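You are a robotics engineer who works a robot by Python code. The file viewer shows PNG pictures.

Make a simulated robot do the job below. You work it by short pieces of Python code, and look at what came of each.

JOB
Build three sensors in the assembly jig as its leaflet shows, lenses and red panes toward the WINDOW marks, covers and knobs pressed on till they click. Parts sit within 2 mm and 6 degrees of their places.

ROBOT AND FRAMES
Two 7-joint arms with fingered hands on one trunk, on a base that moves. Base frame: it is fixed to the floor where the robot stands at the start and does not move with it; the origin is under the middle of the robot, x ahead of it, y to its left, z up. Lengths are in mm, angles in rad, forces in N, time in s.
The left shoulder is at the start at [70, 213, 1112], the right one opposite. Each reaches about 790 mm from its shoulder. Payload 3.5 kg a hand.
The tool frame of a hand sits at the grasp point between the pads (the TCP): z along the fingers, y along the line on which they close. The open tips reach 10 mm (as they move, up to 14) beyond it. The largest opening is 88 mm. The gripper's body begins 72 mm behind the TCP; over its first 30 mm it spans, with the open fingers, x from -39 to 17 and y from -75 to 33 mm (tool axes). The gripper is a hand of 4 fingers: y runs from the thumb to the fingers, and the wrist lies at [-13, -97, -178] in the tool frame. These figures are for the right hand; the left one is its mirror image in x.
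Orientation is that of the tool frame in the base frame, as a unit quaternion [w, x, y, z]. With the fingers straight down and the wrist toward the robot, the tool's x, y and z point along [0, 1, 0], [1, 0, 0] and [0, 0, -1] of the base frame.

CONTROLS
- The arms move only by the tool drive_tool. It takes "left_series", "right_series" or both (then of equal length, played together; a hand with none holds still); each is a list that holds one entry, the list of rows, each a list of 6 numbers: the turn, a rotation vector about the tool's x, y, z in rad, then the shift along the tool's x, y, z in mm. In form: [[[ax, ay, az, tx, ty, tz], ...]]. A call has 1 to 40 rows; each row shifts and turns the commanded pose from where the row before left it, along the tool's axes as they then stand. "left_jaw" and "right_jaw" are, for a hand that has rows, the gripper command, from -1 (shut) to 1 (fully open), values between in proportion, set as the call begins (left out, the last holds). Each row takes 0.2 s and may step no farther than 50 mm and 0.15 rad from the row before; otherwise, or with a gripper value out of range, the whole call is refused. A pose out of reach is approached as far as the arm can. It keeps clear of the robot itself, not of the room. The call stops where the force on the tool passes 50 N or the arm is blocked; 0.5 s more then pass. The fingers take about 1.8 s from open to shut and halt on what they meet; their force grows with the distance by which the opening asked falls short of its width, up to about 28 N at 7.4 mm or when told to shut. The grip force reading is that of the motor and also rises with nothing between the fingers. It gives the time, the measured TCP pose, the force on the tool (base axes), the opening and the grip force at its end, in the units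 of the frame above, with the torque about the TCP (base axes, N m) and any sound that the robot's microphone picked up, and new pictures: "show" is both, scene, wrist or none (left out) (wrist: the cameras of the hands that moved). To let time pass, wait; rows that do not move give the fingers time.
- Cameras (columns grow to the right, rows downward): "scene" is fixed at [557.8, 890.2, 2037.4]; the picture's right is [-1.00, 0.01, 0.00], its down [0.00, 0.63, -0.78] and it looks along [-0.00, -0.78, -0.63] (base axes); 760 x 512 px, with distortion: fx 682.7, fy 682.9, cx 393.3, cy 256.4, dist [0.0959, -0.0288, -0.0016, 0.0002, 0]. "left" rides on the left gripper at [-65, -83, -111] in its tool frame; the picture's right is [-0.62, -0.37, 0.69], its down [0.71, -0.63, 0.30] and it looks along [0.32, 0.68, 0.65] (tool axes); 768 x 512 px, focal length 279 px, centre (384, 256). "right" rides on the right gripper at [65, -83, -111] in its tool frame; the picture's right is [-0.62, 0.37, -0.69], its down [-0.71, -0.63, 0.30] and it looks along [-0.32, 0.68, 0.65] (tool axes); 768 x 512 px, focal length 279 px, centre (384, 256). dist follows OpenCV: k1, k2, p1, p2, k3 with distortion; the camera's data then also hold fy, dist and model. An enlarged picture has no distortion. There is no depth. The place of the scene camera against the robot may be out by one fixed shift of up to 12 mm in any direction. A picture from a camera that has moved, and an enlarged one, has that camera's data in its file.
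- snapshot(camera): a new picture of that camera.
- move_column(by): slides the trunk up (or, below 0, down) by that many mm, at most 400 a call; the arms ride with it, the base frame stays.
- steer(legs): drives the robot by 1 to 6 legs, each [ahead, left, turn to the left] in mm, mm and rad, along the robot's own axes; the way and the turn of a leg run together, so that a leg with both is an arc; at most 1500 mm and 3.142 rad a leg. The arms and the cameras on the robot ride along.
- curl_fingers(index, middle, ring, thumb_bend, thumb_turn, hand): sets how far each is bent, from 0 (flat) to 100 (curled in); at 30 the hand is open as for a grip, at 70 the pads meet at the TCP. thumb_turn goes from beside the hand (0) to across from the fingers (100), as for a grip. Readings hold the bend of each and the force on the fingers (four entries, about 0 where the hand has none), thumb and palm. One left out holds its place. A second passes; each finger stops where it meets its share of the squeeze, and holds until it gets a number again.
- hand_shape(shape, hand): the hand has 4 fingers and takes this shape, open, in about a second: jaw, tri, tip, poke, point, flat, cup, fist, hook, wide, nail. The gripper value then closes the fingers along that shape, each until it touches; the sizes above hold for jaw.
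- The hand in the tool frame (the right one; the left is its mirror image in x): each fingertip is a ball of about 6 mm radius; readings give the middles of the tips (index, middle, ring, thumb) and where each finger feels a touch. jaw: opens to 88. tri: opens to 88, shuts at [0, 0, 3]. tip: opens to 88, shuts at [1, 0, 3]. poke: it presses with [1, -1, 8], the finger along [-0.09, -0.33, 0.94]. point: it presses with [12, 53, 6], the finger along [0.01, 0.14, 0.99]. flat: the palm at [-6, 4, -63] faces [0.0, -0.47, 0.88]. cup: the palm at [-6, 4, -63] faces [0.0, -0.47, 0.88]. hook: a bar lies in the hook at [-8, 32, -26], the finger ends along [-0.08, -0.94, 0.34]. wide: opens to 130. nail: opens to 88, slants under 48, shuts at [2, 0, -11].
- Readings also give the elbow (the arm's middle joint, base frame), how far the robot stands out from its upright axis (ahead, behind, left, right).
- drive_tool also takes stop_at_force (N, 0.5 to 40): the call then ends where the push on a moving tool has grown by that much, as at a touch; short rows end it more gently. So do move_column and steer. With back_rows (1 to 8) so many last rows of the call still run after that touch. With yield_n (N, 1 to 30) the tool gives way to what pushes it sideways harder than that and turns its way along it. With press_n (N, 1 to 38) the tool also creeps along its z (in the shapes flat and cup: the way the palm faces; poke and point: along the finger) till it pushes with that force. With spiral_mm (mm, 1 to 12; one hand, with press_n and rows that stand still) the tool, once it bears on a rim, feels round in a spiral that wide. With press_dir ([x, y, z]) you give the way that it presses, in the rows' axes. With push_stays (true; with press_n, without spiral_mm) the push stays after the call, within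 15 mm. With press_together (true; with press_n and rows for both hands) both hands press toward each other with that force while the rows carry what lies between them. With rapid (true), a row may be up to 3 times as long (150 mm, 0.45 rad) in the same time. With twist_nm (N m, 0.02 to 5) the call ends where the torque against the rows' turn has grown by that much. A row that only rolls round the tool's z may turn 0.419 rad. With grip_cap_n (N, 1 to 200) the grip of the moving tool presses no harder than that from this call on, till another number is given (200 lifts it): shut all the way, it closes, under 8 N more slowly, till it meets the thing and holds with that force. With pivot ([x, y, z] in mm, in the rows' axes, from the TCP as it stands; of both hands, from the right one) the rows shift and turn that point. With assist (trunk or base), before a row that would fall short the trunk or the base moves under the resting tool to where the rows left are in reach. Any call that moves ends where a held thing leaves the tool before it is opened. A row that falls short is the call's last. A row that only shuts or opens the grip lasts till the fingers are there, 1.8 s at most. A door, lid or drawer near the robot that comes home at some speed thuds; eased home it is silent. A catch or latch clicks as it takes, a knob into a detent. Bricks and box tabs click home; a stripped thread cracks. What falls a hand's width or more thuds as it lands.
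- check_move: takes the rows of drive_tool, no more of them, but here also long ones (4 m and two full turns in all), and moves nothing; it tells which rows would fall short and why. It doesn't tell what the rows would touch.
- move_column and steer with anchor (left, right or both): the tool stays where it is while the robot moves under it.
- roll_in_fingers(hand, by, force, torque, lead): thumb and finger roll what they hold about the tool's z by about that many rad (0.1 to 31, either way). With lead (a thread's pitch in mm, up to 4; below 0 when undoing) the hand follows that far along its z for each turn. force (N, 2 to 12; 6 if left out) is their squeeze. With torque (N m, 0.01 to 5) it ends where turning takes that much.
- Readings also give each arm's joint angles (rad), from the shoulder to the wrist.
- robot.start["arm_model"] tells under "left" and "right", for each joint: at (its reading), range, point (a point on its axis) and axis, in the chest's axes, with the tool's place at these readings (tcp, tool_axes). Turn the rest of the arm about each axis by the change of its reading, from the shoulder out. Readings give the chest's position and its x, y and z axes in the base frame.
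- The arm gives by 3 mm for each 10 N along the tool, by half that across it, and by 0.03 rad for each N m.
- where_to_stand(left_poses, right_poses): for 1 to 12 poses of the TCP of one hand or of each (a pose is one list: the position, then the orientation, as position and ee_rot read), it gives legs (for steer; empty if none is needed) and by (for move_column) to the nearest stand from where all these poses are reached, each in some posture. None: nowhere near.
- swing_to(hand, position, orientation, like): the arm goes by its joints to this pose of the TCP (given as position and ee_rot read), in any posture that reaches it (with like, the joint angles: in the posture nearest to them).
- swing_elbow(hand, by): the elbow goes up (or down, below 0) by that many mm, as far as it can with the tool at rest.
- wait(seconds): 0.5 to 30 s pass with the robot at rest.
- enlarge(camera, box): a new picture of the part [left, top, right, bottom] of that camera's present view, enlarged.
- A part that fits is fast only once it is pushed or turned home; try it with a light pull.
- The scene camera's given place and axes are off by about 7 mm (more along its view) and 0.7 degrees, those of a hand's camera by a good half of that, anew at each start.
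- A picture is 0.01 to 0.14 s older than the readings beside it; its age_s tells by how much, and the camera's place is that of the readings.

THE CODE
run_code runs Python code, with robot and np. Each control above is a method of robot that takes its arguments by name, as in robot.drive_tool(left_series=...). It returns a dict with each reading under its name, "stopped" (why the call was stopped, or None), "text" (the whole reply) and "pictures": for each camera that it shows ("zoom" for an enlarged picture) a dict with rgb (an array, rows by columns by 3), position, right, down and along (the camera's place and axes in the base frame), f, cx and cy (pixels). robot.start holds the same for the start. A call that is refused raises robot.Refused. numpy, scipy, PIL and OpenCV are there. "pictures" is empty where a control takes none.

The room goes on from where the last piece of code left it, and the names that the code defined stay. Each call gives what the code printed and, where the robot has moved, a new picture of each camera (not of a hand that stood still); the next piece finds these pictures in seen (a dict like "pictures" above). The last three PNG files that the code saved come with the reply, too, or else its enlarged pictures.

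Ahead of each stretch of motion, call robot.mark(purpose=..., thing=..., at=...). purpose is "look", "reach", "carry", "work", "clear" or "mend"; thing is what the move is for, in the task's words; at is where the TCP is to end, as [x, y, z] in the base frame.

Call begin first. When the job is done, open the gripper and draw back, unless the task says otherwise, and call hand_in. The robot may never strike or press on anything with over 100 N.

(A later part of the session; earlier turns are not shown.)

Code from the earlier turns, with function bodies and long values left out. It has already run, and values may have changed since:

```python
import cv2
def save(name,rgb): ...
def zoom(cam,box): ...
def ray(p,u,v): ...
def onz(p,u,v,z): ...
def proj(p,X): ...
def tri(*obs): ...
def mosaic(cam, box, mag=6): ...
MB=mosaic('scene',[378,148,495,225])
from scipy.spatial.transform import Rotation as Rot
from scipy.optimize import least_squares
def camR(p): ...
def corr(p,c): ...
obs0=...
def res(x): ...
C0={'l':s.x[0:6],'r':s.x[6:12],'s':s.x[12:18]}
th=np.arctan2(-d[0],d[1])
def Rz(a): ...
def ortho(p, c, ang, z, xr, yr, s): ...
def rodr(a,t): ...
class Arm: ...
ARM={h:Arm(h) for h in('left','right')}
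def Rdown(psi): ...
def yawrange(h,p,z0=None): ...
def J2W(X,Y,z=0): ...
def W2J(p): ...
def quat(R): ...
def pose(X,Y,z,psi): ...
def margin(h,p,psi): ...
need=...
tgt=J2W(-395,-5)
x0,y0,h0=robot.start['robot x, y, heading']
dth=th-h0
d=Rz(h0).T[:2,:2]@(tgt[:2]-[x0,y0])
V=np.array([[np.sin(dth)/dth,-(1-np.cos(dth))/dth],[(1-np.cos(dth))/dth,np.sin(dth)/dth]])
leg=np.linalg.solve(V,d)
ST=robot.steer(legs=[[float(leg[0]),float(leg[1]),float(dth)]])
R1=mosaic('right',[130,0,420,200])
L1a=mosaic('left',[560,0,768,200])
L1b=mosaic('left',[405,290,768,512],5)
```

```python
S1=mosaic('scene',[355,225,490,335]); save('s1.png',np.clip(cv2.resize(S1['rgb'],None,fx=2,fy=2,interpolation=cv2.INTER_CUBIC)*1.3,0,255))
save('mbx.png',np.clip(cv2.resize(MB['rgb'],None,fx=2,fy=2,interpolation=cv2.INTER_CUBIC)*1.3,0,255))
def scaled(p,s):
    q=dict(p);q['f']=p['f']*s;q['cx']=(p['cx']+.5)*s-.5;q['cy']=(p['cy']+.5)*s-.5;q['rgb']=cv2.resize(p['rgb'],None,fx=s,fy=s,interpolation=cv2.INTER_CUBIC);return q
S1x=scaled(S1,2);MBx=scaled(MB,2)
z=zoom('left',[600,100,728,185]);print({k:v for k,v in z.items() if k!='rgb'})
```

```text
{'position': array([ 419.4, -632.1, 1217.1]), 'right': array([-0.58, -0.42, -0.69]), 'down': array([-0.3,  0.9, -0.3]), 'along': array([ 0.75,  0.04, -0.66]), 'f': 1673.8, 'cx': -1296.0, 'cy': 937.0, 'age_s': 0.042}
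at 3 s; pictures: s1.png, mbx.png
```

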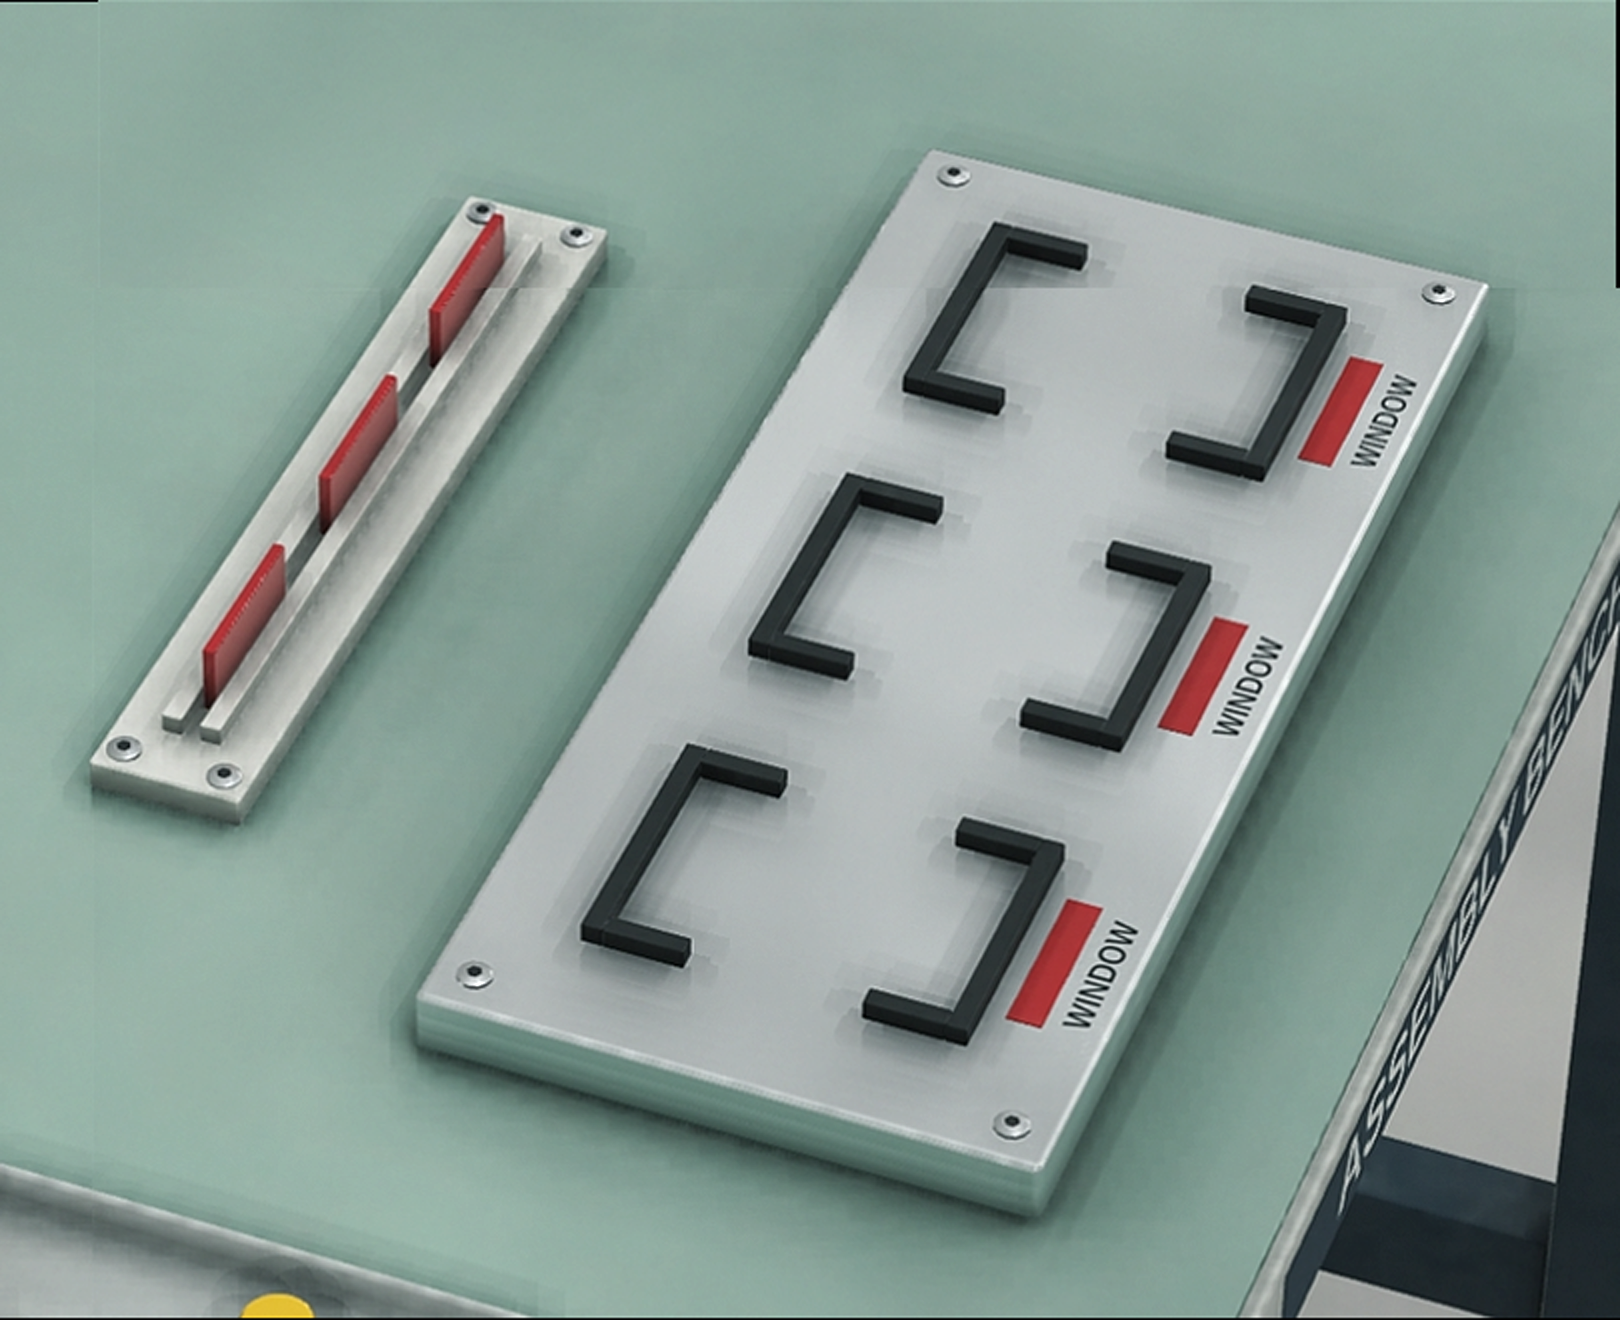

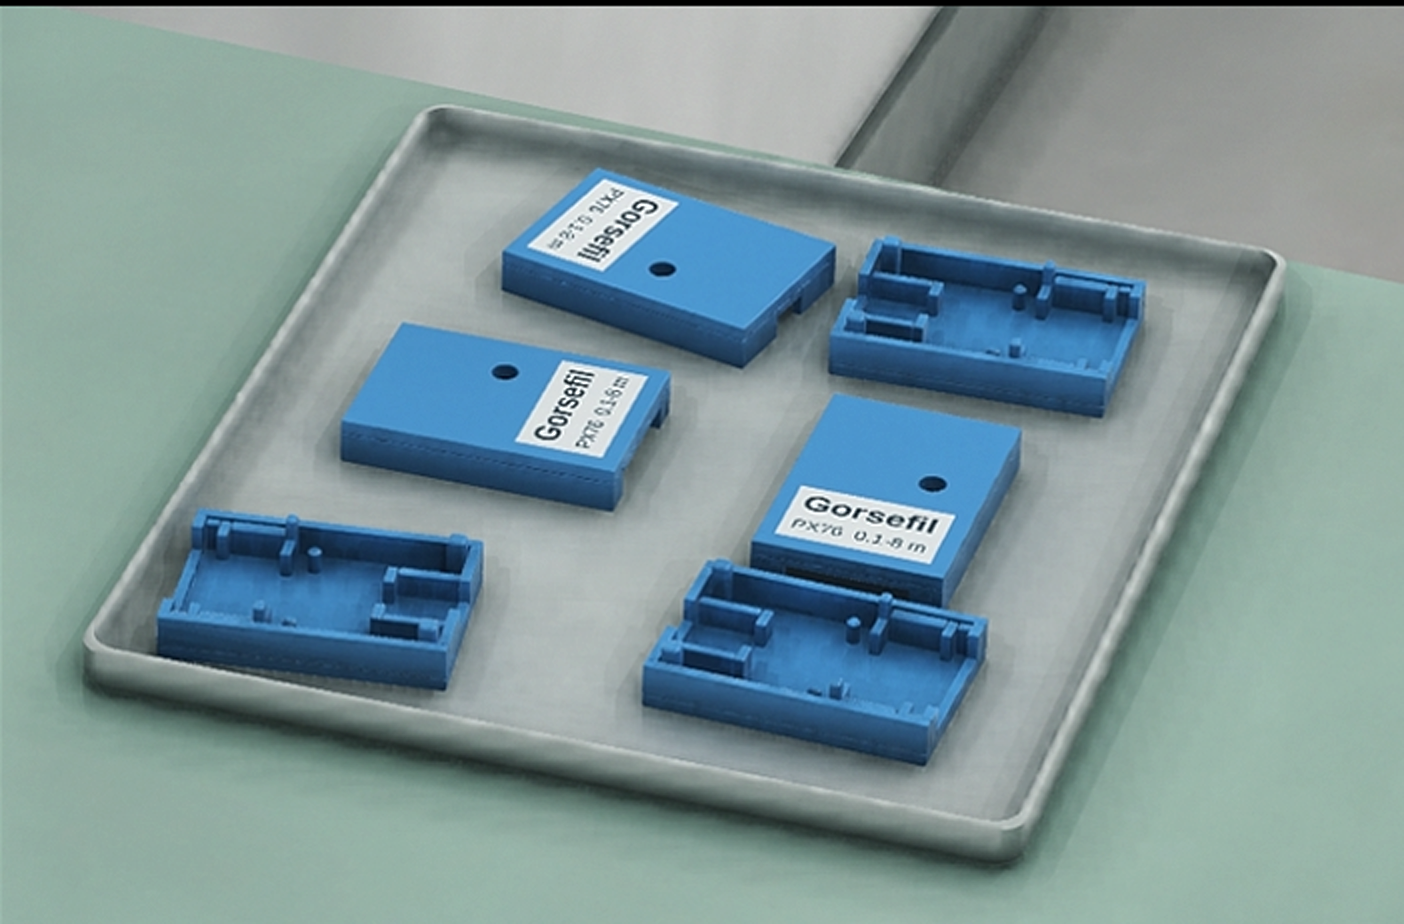

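```python
OB={n:[(c,p,u,v) for c,p,u,v in o] for n,o in obs0.items()}
def add(n,c,p,u,v): OB.setdefault(n,[]).append((c,p,u,v))
for n,uv in {'jRB':(954,173),'jRF':(1438,291),'jLB':(474,972),'jLF':(1012,1122),'rRB':(482,210),'rRF':(577,234),'rLB':(123,746),'rLF':(224,774)}.items():
    OB[n]=[o for o in OB[n] if o[0]!='s']; add(n,'s',S1x,*uv)
for n,uv in {'jRB':(1160,325),'jLB':(65,1057),'rRB':(577,79),'rRF':(651,157)}.items(): add(n,'l',L1b,*uv)
# cover top corners: F=window end, B=back, L/R as in the jig
for n,uv in {'C3FR':(593,296),'C3FL':(748,262),'C3BL':(988,547),'C3BR':(865,607),'C3H':(790,457),'C1FL':(917,305),'C1BL':(1070,260),'C1BR':(1196,425),'C1FR':(1067,488),'C1H':(1104,402),'C2BR':(1115,589),'C2FR':(1281,568),'C2FL':(1377,722),'C2BL':(1232,764),'C2H':(1227,626)}.items(): add(n,'r',R1,*uv)
for n,uv in {'C3FL':(751,541),'C3FR':(946,577),'C3BR':(1022,428),'C3BL':(833,394),'C3H':(932,483),'C1FL':(615,471),'C1FR':(671,370),'C1BR':(401,323),'C1BL':(341,421),'C1H':(505,372),'C2FR':(502,250),'C2FL':(600,168),'C2BL':(836,243),'C2BR':(743,331),'C2H':(663,269)}.items(): add(n,'s',MBx,*uv)
add('C1BL','l',L1a,695,406);add('C1BR','l',L1a,967,118);add('C1H','l',L1a,1148,209)
for n,uv in {'B1FR':(153,880),'B1FL':(331,644),'B1BL':(831,688),'B1BR':(603,968)}.items(): add(n,'l',L1a,*uv)
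for n,uv in {'B1FR':(158,617),'B1FL':(198,508),'B1BL':(483,537),'B1BR':(446,650)}.items(): add(n,'s',MBx,*uv)
GROUPS=[['jLF','jRB','jLB','jRF'],['rLF','rLB','rRF','rRB'],['k1','k2','k3'],['sh1','sh2','sh3'],[n for n in OB if n[0]=='C'],['B1FR','B1FL','B1BL','B1BR']]
def vkey(c,p): return (c,)+tuple(np.round(p['position'],1))
def BA(verbose=True):
    global CAL,PT,VW
    names=[n for n in OB if len(OB[n])>1]
    views=sorted({vkey(o[0],o[1]) for n in names for o in OB[n] if o[0]!='s'})
    X0=np.array([tri(*[(corr(o[1],CAL[o[0]]),o[2],o[3]) for o in OB[n]])[0] for n in names])
    pics={}
    for i,n in enumerate(names):
        for c,p,u,v in OB[n]: pics.setdefault(id(p),(c,p,[]))[2].append((i,u+.5,v+.5))
    nv=len(views)
    def res(x,det=False):
        C={'l':x[0:6],'r':x[6:12],'s':x[12:18]};Vv=x[18:18+6*nv].reshape(-1,6);X=x[18+6*nv:].reshape(-1,3);r=[];D=[]
        for c,p,L in pics.values():
            L=np.array(L);cc=C[c]+(Vv[views.index(vkey(c,p))] if c!='s' else 0)
            e=proj(corr(p,cc),X[L[:,0].astype(int)])-L[:,1:]
            r+=list(e.ravel()/1.2)
            if det: D+=[(c,names[int(i)],ee) for i,ee in zip(L[:,0],e) if np.abs(ee).max()>2.5]
        if det: return D
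        for c in 'lr': r+=list(C[c][:3]/2.5)+list(C[c][3:]/0.005)
        r+=list(C['s'][:3]/8)+list(C['s'][3:]/0.009)
        r+=list((Vv/np.array([.35,.35,.35,.0015,.0015,.0015])).ravel())
        for g in GROUPS:
            z=np.array([X[names.index(n),2] for n in g if n in names]); r+=list((z-z.mean())/0.15)
        return np.array(r)
    s=least_squares(res,np.r_[CAL['l'],CAL['r'],CAL['s'],np.zeros(6*nv),X0.ravel()],x_scale='jac',loss='soft_l1',f_scale=2,max_nfev=30)
    CAL={'l':s.x[0:6],'r':s.x[6:12],'s':s.x[12:18]};VW=dict(zip(views,s.x[18:18+6*nv].reshape(-1,6)));PT=dict(zip(names,s.x[18+6*nv:].reshape(-1,3)))
    cov=np.sqrt(np.diag(np.linalg.inv(s.jac.T@s.jac)))
    if verbose:
        for i,c in enumerate('lrs'): print(c,CAL[c][:3],np.degrees(CAL[c][3:]),'+-',cov[6*i:6*i+3],np.degrees(cov[6*i+3:6*i+6]))
        for v in VW: print(v[0],np.array(v[1:]),VW[v][:3],np.degrees(VW[v][3:]))
        print('cost',s.cost,res(s.x,True))
CAL=dict(C0);BA()
d=PT['jLF']+PT['jLB']-PT['jRF']-PT['jRB']; th=np.arctan2(-d[0],d[1]); print(np.degrees(th))
JC=(PT['jLF']+PT['jLB']+PT['jRF']+PT['jRB'])/4; print(JC)
for n in PT: print(n,W2J(PT[n]))
for c in('C1','C2','C3','B1'):
    print(c,[round(np.linalg.norm(PT[c+a]-PT[c+b]),2) for a,b in(('FL','FR'),('BL','BR'),('FL','BL'),('FR','BR'))])
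```

```text
l [ 0.45 -0.86 -4.42] [ 0.16  0.03 -0.33] +- [1.92 1.86 2.66] [0.13 0.16 0.11]
r [-0.5  -1.28  4.67] [ 0.45 -0.13  0.11] +- [1.78 1.72 2.49] [0.17 0.14 0.11]
s [-0.82 -2.19  1.23] [ 0.15 -0.36 -0.06] +- [3.89 3.55 5.11] [0.08 0.11 0.11]
l [ 419.4 -632.1 1217.1] [ 0.    0.01 -0.06] [-0.04 -0.01 -0.05]
l [ 426.6 -146.3 1218.3] [ 0.01 -0.03 -0.01] [0.05 0.01 0.02]
r [ -22.4 -912.7 1164.6] [ 0.06  0.06 -0.05] [ 0.04  0.07 -0.03]
r [ 130.6 -577.8 1165.3] [-0.07 -0.08  0.11] [-0.   -0.09  0.04]
cost 26.12574929913471 [('s', 'B1BL', array([-0.7,  2.9]))]
-22.321880635883222
[ 447.44 -482.3   874.15]
jLF [-59.31 148.58 874.16]
jRB [  59.23 -148.55  874.15]
jLB [ 59.31 148.39 874.18]
jRF [ -59.23 -148.42  874.11]
rLF [136.37 102.72 866.28]
rLB [160.17 102.72 866.3 ]
rRF [ 136.2  -103.11  866.31]
rRB [ 160.25 -103.13  866.35]
k1 [142.17 256.13 873.61]
k2 [ 57.48 255.89 873.58]
k3 [106.86 474.63 873.61]
sh1 [102.55 399.53 889.58]
sh2 [ 20.94 390.7  889.57]
sh3 [ 28.26 450.1  889.58]
lfBR [321.5  -24.   868.87]
lfBL [323.88 373.28 869.5 ]
lfTR [ 450.92  -25.37 1093.22]
C3FR [  69.66 -380.72  874.35]
C3FL [ 121.03 -378.56  874.16]
C3BL [ 123.94 -452.99  874.13]
C3BR [  72.67 -455.39  874.21]
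C3H [  86.34 -421.17  874.27]
C1FL [ 164.52 -395.55  874.3 ]
C1BL [ 239.58 -391.96  874.16]
C1BR [ 242.24 -443.04  874.15]
C1FR [ 167.29 -447.03  874.26]
C1H [ 207.96 -430.06  874.28]
C2BR [ 156.18 -473.53  874.13]
C2FR [ 230.32 -487.5   874.24]
C2FL [ 220.42 -537.45  874.29]
C2BL [ 147.6  -524.87  874.2 ]
C2H [ 186.76 -494.5   874.29]
B1FR [ 248.85 -288.77  874.23]
B1FL [ 258.31 -339.12  874.23]
B1BL [ 185.05 -352.5   874.31]
B1BR [ 175.62 -302.3   874.23]
C1 [np.float64(51.55), np.float64(51.15), np.float64(75.15), np.float64(75.06)]
C2 [np.float64(50.92), np.float64(52.06), np.float64(73.9), np.float64(75.44)]
C3 [np.float64(51.41), np.float64(51.33), np.float64(74.48), np.float64(74.74)]
B1 [np.float64(51.23), np.float64(51.09), np.float64(74.47), np.float64(74.47)]
at 3 s; pictures: none, as the robot has not moved
```

```python
LAST=ST
def q2R(q): return Rot.from_quat([q[1],q[2],q[3],q[0]]).as_matrix()
def meas(h,r=None):
    r=r or LAST; return np.array(r[h+'_position'],float),q2R(r[h+'_ee_rot'])
JR=Rz(th);JO=np.array([JC[0],JC[1],0.])   # working frame, now fixed
def J2W(X,Y=None,z=None):
    v=np.array(X if Y is None else [X,Y,z],float); return v@JR.T+JO
def W2J(p): return (np.array(p,float)-JO)@JR
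def yawof(RJ): return np.degrees(np.arctan2(RJ[1,1]-RJ[0,0],RJ[0,1]+RJ[1,0]))
def measJ(h,r=None):
    p,R=meas(h,r); return W2J(p),JR.T@R
def RJ(psi,tilt=(0,0)): return Rdown(np.radians(psi))@Rot.from_rotvec(np.radians([tilt[0],tilt[1],0])).as_matrix()
def tiltof(R,psi): return np.degrees(Rot.from_matrix(Rdown(np.radians(psi)).T@R).as_rotvec()[:2])
def state(h,r=None,near=0):
    p,R=measJ(h,r); y=yawof(R); y+=360*round((near-y)/360); return np.r_[p,y,tiltof(R,y)]
CMD={h:state(h) for h in('left','right')}   # X,Y,Z,psi,tx,ty in the jig frame
def dense(pts,rad=40):
    pts=[np.array(p,float) for p in pts]; out=[pts[0]]
    def L(a,b): return max(np.linalg.norm((a-b)[:3]),np.radians(np.linalg.norm((a-b)[3:]))*330,1e-6)
    for i in range(1,len(pts)):
        if i<len(pts)-1:
            a,b,c=pts[i-1:i+2]; r=rad[i-1] if hasattr(rad,'__len__') else rad
            p0=b+(a-b)*min(.5,r/L(a,b)); p1=b+(c-b)*min(.5,r/L(c,b))
            out+=list(np.linspace(out[-1],p0,30)[1:])
            out+=[(1-t)**2*p0+2*t*(1-t)*b+t*t*p1 for t in np.linspace(0,1,20)[1:]]
        else: out+=list(np.linspace(out[-1],pts[i],30)[1:])
    return np.array(out)
def sample(D,n=None,v=45,w=0.14,ease=1.5):
    d=np.diff(D,axis=0); c=np.maximum(np.linalg.norm(d[:,:3],axis=1)/v,np.radians(np.linalg.norm(d[:,3:],axis=1))/w)+1e-9
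    s=np.r_[0,np.cumsum(c)]
    def prof(n):
        k=np.arange(n)+.5; return np.minimum(1,np.minimum(k,n-k)/ease) if ease else np.ones(n)
    if n is None:
        n=1
        while prof(n).sum()<s[-1]*prof(n).max(): n+=1
    t=np.cumsum(prof(n)); t=t/t[-1]*s[-1]
    return np.stack([np.interp(t,s,D[:,k]) for k in range(6)],1)
def torows(s0,S):
    rows=[];p=s0[:3];R=RJ(s0[3],s0[4:])
    for s in S:
        R2=RJ(s[3],s[4:]); rows.append([float(x) for x in np.r_[Rot.from_matrix(R.T@R2).as_rotvec(),R.T@(s[:3]-p)]]); p=s[:3];R=R2
    return rows
def full(p): return np.r_[p,np.zeros(6-len(p))]
def plan(wps,rad=40,**k):
    D={h:dense([CMD[h]]+[full(p) for p in w],rad) for h,w in wps.items()}
    n=max(len(sample(d,**k)) for d in D.values())
    return {h:torows(CMD[h],sample(d,n,**k)) for h,d in D.items()}
def check(wps,**k):
    R=plan(wps,**k); r=robot.check_move(**{h+'_series':[R[h]] for h in R}); print(len(list(R.values())[0]),'rows:',r['text']); return r
print(CMD)
r=check({'right':[(85,-332,985,90)],'left':[(130,230,1040,0)]})
print(r.keys())
```

```text
{'left': array([ 114.  ,  -84.76, 1106.  ,   -0.52,   -0.03,    0.25]), 'right': array([-188.16, -645.  , 1052.4 ,   -0.68,    0.16,    0.38])}
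13 rows: every row is in reach
left fingertips at the last pose, as now bent (base frame): [[698.0, -340.0, 1038.0], [704.0, -328.0, 1037.0], [710.0, -315.0, 1040.0], [609.0, -298.0, 1039.0]]
right fingertips at the last pose, as now bent (base frame): [[413.0, -772.0, 984.0], [426.0, -776.0, 983.0], [439.0, -781.0, 986.0], [380.0, -865.0, 985.0]]
dict_keys(['stopped', 'text', 'every row is in reach', 'left fingertips at the last pose, as now bent (base frame)', 'right fingertips at the last pose, as now bent (base frame)', 'pictures'])
at 3 s; pictures: scene
```

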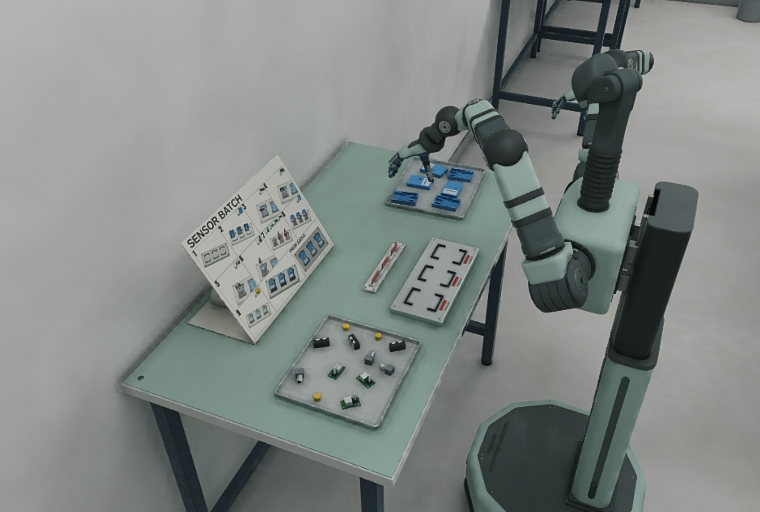

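```python
for h in CMD: CMD[h][4:]=0; CMD[h][3]=-0.6
LOG=[]
def brief(r,hs):
    for h in hs:
        s=state(h,r,CMD[h][3]); f=np.array(r[h+'_wrist_force'])@JR
        print(f"{h} t={r['time_s']} at",s,'err',s-CMD[h],'F',f,'gap',r[h+'_finger_gap'],'grip',r[h+'_grip_force'],'ff',r[h+'_finger forces'])
    if r['stopped']: print('STOPPED',r['stopped'])
    known=('time_s','left_','right_','trunk travel','robot x','stands out','chest')
    ex=[l for l in r['text'].split('\n') if not l.startswith(known)]
    if ex: print(' |'.join(ex))
def jawv(mm): return float(np.clip(mm/44-1,-1,1))
def go(wps,jaw={},rad=40,v=45,w=0.14,ease=1.5,hold=0,chk=True,**kw):
    global LAST
    R=plan(wps,rad=rad,v=v,w=w,ease=ease)
    for h in R: R[h]+=[[0.]*6]*hold
    if chk:
        c=robot.check_move(**{h+'_series':[R[h]] for h in R})
        if 'every row is in reach' not in c['text']: print('NOT MOVED:',c['text']); raise RuntimeError('reach')
    a={h+'_series':[R[h]] for h in R}; a.update({h+'_jaw':jawv(j) for h,j in jaw.items()})
    r=robot.drive_tool(**a,**kw); LAST=r
    for h in wps: CMD[h]=full(np.array(wps[h][-1],float))
    LOG.append((wps,r)); brief(r,wps); return r
def mark(purpose,thing,p): robot.mark(purpose=purpose,thing=thing,at=[round(float(x),1) for x in J2W(np.array(p[:3],float))])
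mark('reach','sensor base',(85,-332,975))
r=robot.hand_shape(shape='tri',hand='right');print(r['right_fingertips'],r['right_bend'])
r=go({'right':[(85,-332,975,90)],'left':[(115,270,1010,0)]},jaw={'right':64})
print(r['right_fingertips'],r['right_joint angles'],r['left_joint angles'],r['chest position'])
```

```text
[[6.4, 48.9, 2.2], [-7.3, 49.5, 3.2], [-20.7, -5.0, -43.3], [-0.3, -50.1, 1.2]] [31.0, 30.0, 93.0, 30.0, 97.0]
right t=7.6 at [  83.91 -330.07  977.     89.95   -0.36   -0.05] err [-1.09  1.93  2.   -0.05 -0.36 -0.05] F [ 1.32 -0.32  0.5 ] gap 63.3 grip 0.0 ff [0.0, 0.0, 0.1, 0.1, 0.0, 0.0]
left t=7.6 at [ 114.22  272.5  1010.4    -0.01    0.16   -0.03] err [-0.78  2.5   0.4  -0.01  0.16 -0.03] F [0.56 0.23 0.2 ] gap 87.9 grip 0.0 ff [0.0, 0.1, 0.1, 0.0, 0.0, 0.0]
left joints allow a turn about the tool's z of: [4.014, -2.269] |right joints allow a turn about the tool's z of: [2.094, -0.349]
[[7.2, 37.9, 2.5], [-7.1, 37.8, 3.0], [-21.5, -6.4, -45.6], [0.1, -39.1, 3.1]] [2.346, 0.473, -0.389, 1.286, -1.21, -1.033, -1.126] [2.707, 0.789, 0.531, 2.026, 0.829, -0.033, -0.494] [84.8, -331.7, 1112.5]
at 8 s; pictures: scene, right, left
```

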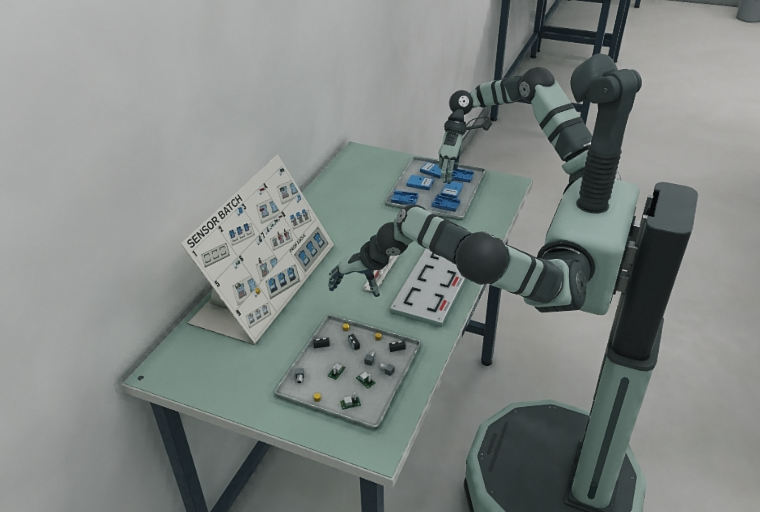

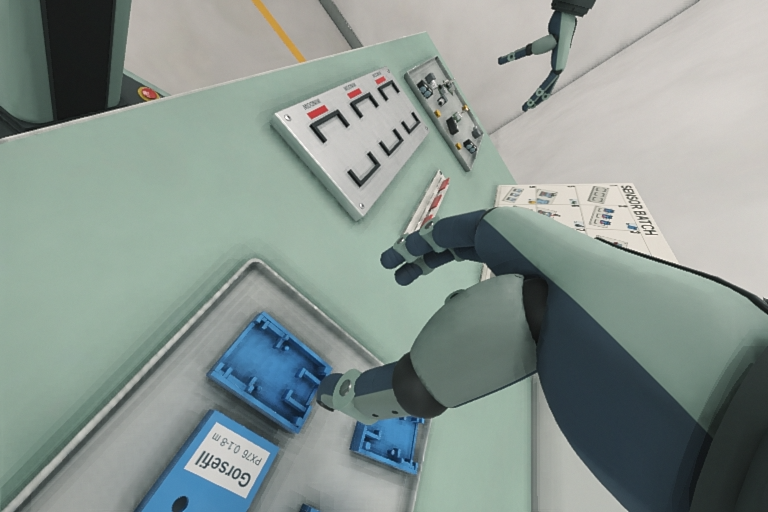

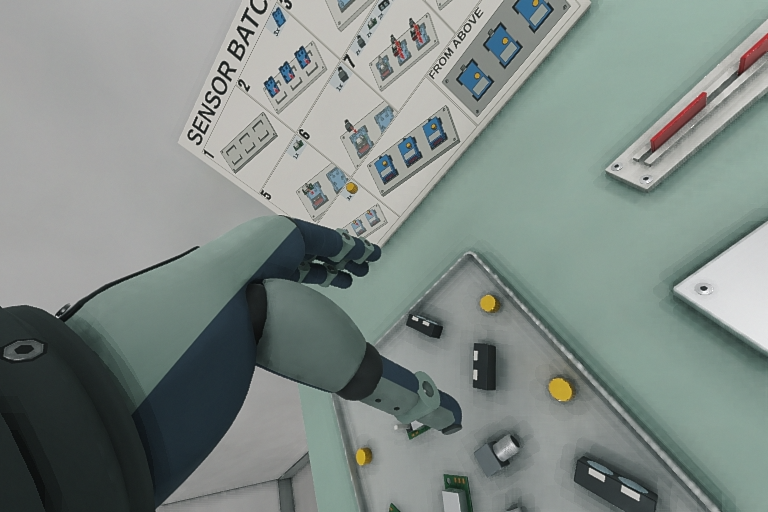

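```python
R2a=mosaic('right',[130,290,430,512]); save('r2a.png',R2a['rgb'])
R2b=mosaic('right',[265,50,490,235]); save('r2b.png',R2b['rgb'])
L2a=mosaic('left',[345,240,768,512],4); save('l2a.png',L2a['rgb'])
L2b=mosaic('left',[595,10,768,310],6)
L2c=mosaic('left',[250,10,520,240],6)
```

```text
at 8 s; pictures: r2a.png, r2b.png, l2a.png
```

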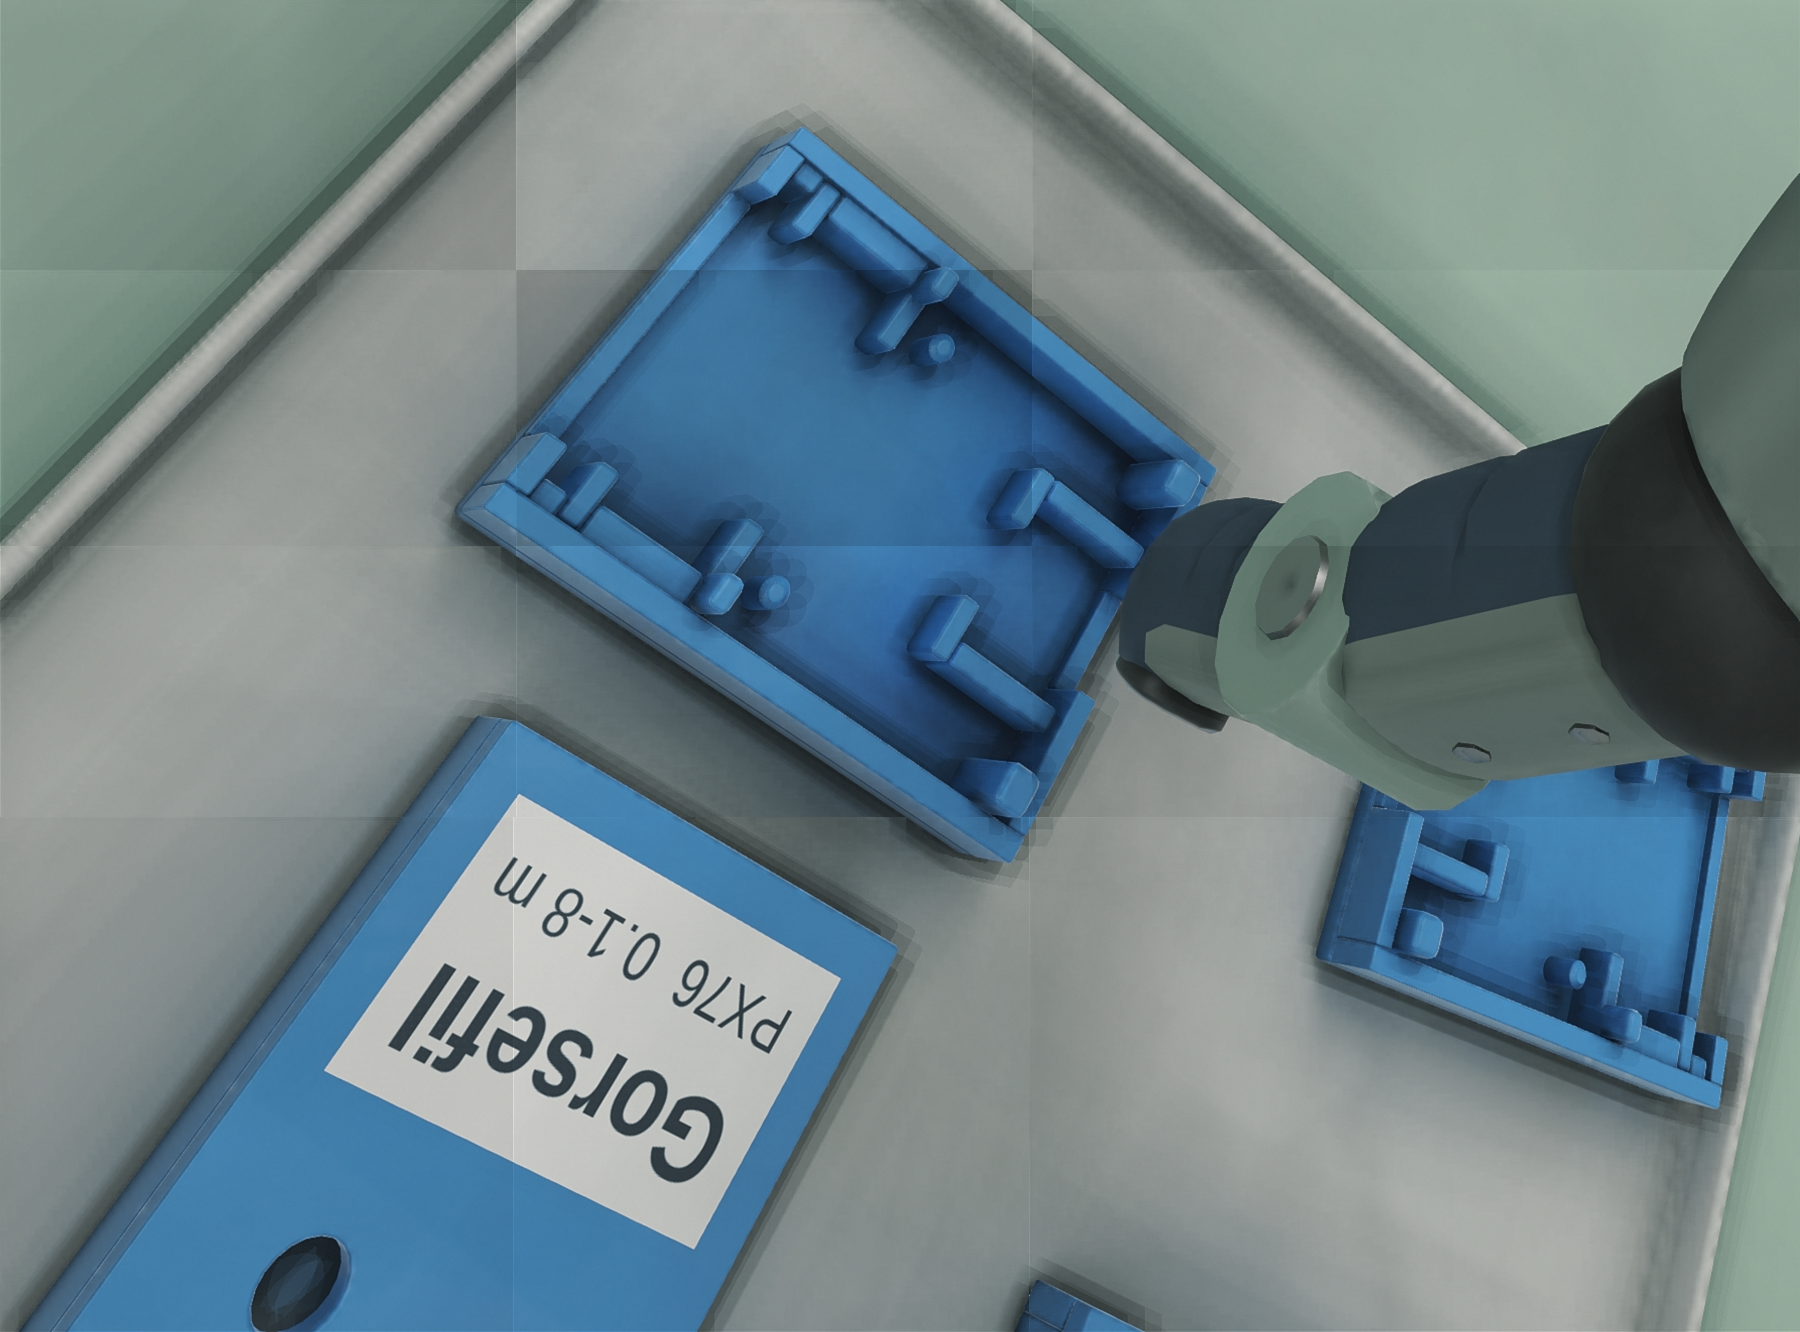

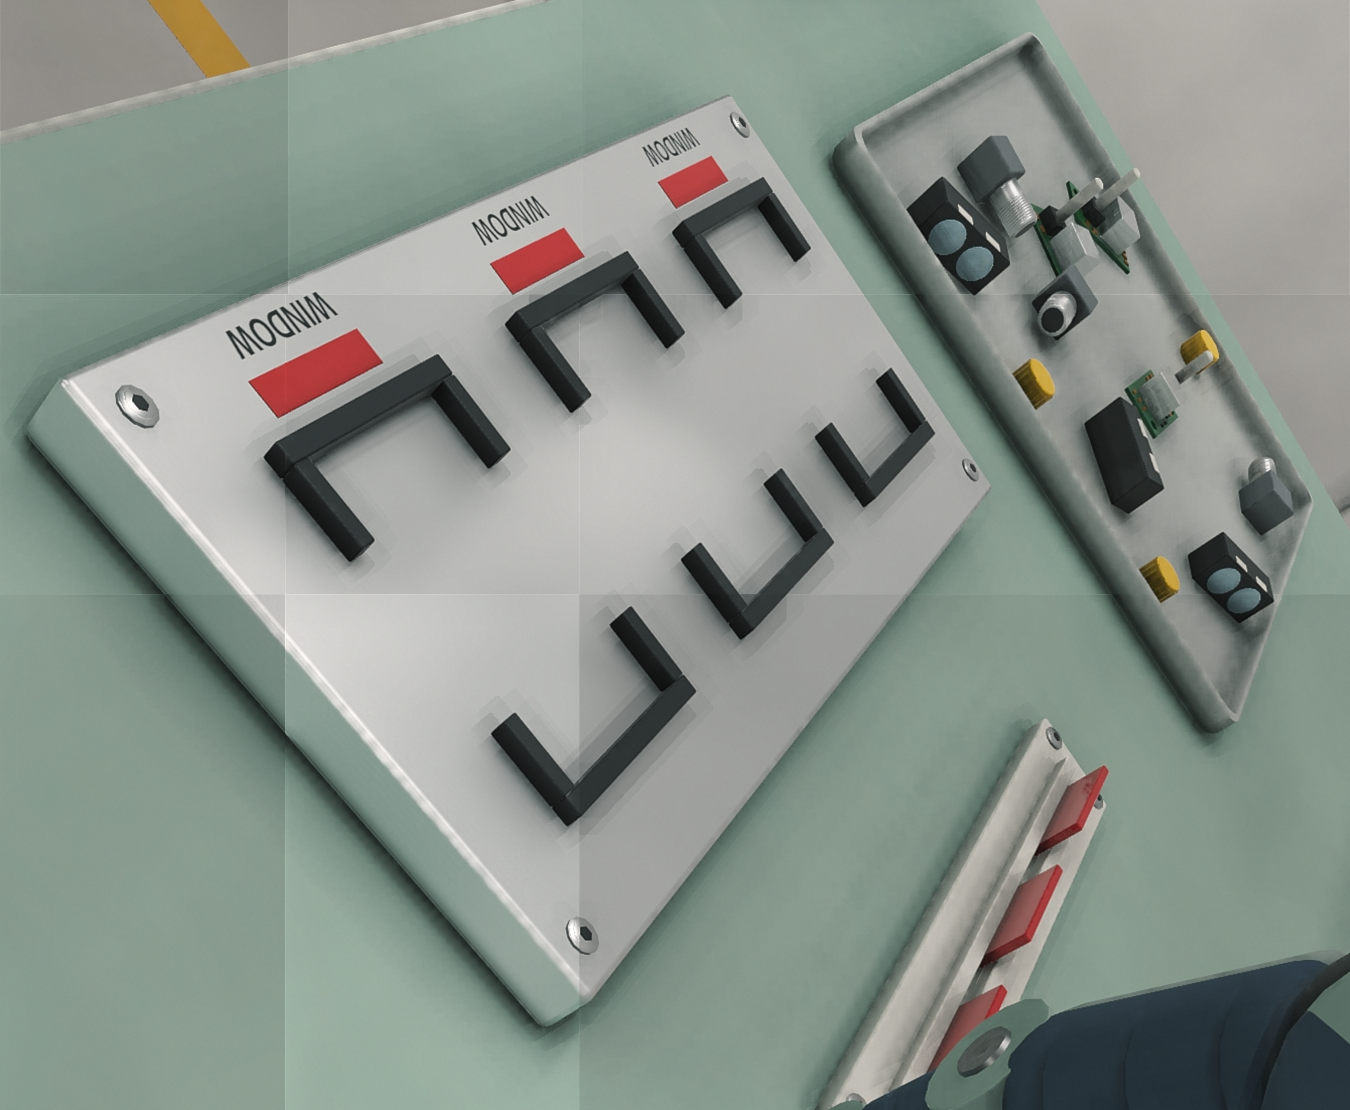

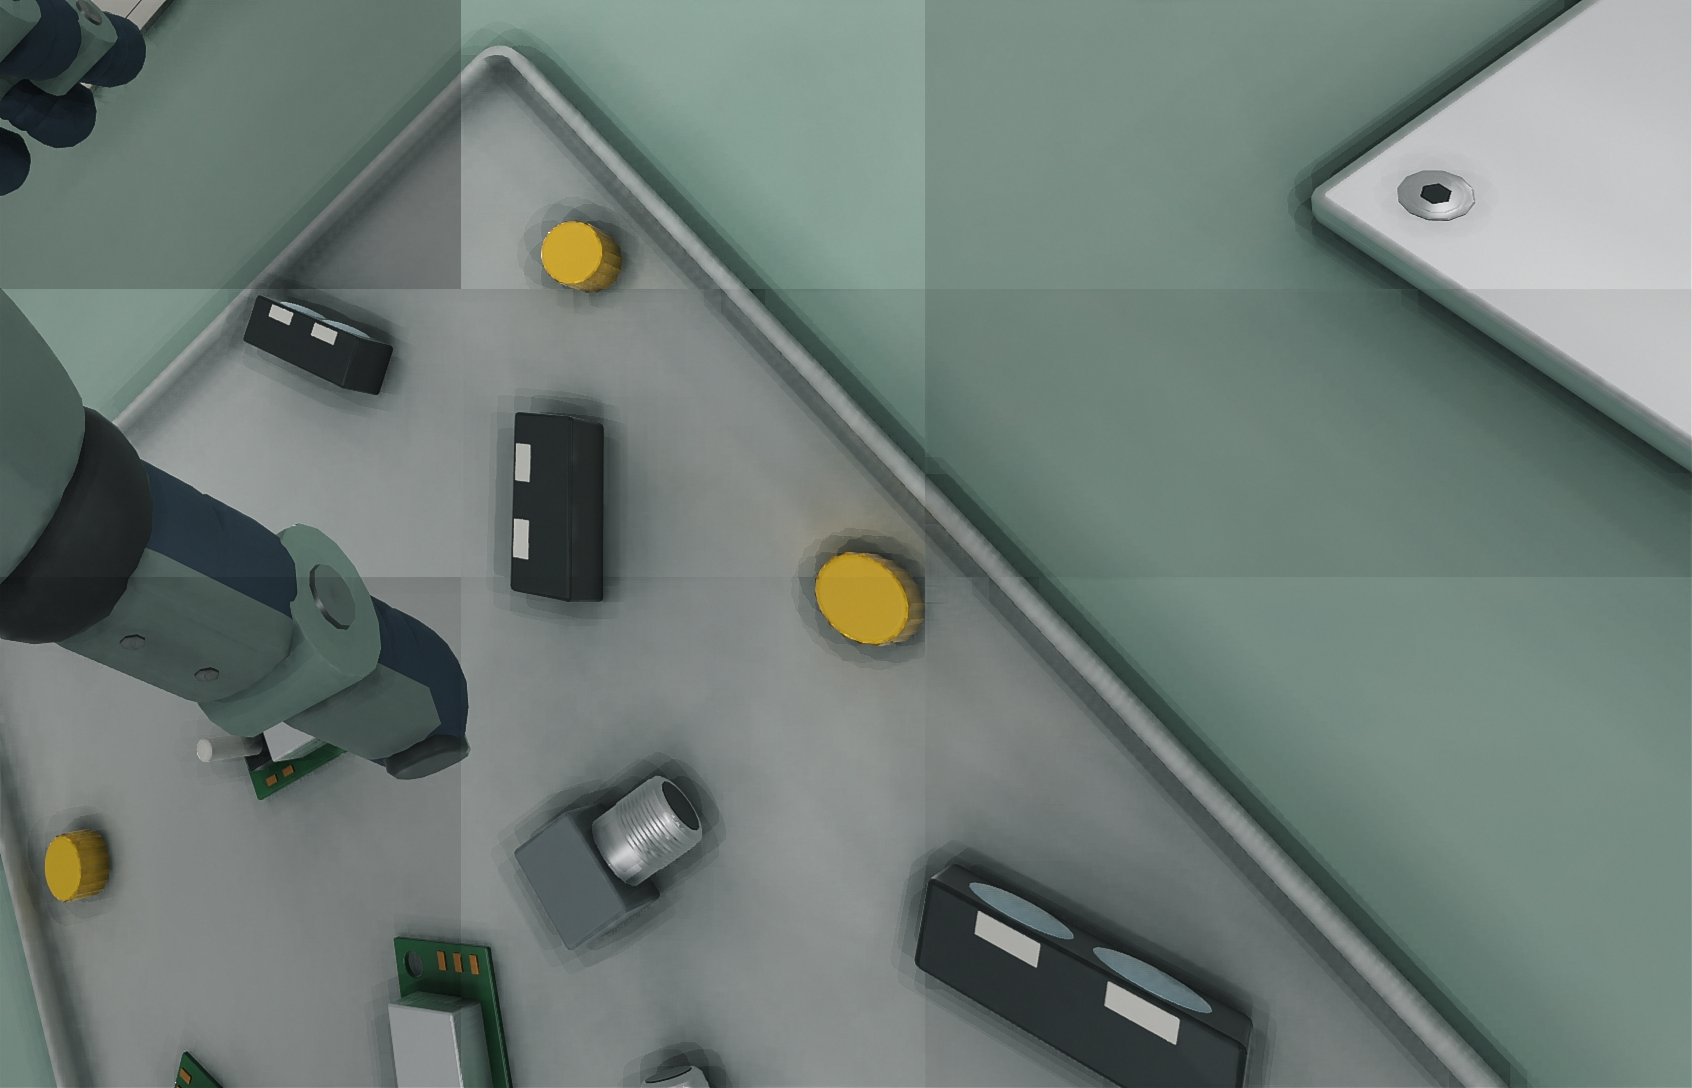

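```python
save('l2b.png',L2b['rgb']); save('l2c.png',L2c['rgb'])
for n,uv in {'jRF':(140,404),'jRB':(584,935),'jLF':(742,123),'jLB':(973,468),'rLF':(1056,737),'sh2':(1098,182),'sh3':(1135,173),'sh1':(1208,356)}.items(): add(n,'r',R2b,*uv)
for n,uv in {'C3FR':(516,721),'C3FL':(897,944),'B1BL':(1374,974),'B1FL':(1718,1109)}.items(): add(n,'r',R2a,*uv)
for n,uv in {'jLB':(1436,193),'k1':(572,254),'k2':(862,598),'k3':(62,867),'sh1':(204,749)}.items(): add(n,'l',L2a,*uv)
# label corners of cover 3
for n,a,b in[('C3l1',(519,794),(627,310)),('C3l2',(840,978),(753,282)),('C3l3',(695,1249),(831,377)),('C3l4',(325,1070),(716,413))]:
    add(n,'r',R2a,*a);add(n,'r',R1,*b)
for n,uv in {'C3l1':(935,564),'C3l2':(777,534),'C3l3':(801,486),'C3l4':(954,515)}.items(): add(n,'s',MBx,*uv)
for n,a,b in[('B2FR',(486,509),(469,231)),('B2BR',(1012,863),(726,206))]: pass
GROUPS[4]=[n for n in OB if n[0]=='C']
BA()
for n in PT: print(n,W2J(PT[n]))
```

```text
l [-0.92 -4.37  0.83] [ 0.25 -0.14 -0.41] +- [1.59 1.06 1.51] [0.1  0.13 0.09]
r [ 0.6  -2.74 10.27] [0.51 0.03 0.16] +- [1.48 0.81 1.49] [0.09 0.09 0.08]
s [-7.36 -2.61 -9.12] [ 0.12 -0.41 -0.01] +- [2.77 2.7  3.43] [0.07 0.08 0.08]
l [ 419.4 -632.1 1217.1] [-0.25 -0.04 -0.1 ] [-0.01 -0.06 -0.02]
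l [ 426.6 -146.3 1218.3] [ 0.14 -0.09  0.08] [ 0.04  0.03 -0.  ]
l [ 553.4 -303.3 1122.8] [0.08 0.06 0.03] [-0.01  0.02 -0.  ]
r [ -22.4 -912.7 1164.6] [ 0.11  0.02 -0.05] [ 0.06  0.09 -0.05]
r [ 130.6 -577.8 1165.3] [ 0.1   0.02 -0.04] [ 0.   -0.09  0.03]
r [ 307.9 -871.2 1088.5] [-0.2  -0.09  0.19] [-0.02  0.    0.03]
cost 55.59066966388805 [('r', 'C3l1', array([-0.42,  2.8 ])), ('s', 'C3FR', array([-3.41, -0.06])), ('s', 'B1BL', array([-1.16,  2.71])), ('s', 'C3l1', array([-4.63, -0.57]))]
jLF [-52.04 150.73 871.31]
jRB [  67.23 -148.04  871.31]
jLB [ 67.37 150.67 871.41]
jRF [ -52.21 -147.81  871.28]
rLF [144.95 104.85 863.62]
rLB [168.93 104.82 863.62]
rRF [ 144.73 -102.28  863.61]
rRB [ 168.96 -102.29  863.66]
k1 [150.86 259.04 870.65]
k2 [ 65.63 258.62 870.59]
k3 [115.61 478.91 870.61]
sh1 [111.35 403.31 886.21]
sh2 [ 28.89 394.28 886.22]
sh3 [ 36.37 454.12 886.19]
lfBR [331.44 -22.6  866.51]
lfBL [334.12 377.1  866.91]
lfTR [ 461.46  -24.02 1092.68]
C3FR [  78.09 -381.4   871.54]
C3FL [ 128.91 -379.28  871.4 ]
C3BL [ 132.29 -454.26  871.39]
C3BR [  80.61 -456.71  871.45]
C3H [  94.39 -422.32  871.51]
C1FL [ 173.19 -396.52  871.56]
C1BL [ 248.84 -392.92  871.46]
C1BR [ 251.52 -444.29  871.45]
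C1FR [ 175.99 -448.28  871.53]
C1H [ 216.98 -431.18  871.56]
C2BR [ 164.79 -474.91  871.4 ]
C2FR [ 239.51 -488.97  871.53]
C2FL [ 229.55 -539.21  871.58]
C2BL [ 156.14 -526.54  871.47]
C2H [ 195.61 -496.01  871.57]
B1FR [ 258.3  -289.22  871.44]
B1FL [ 267.75 -339.87  871.41]
B1BL [ 194.12 -353.37  871.51]
B1BR [ 184.45 -302.72  871.44]
C3l1 [  82.93 -386.04  871.64]
C3l2 [ 124.6  -384.46  871.59]
C3l3 [ 125.75 -408.22  871.53]
C3l4 [  84.02 -409.83  871.57]
at 8 s; pictures: l2b.png, l2c.png
```

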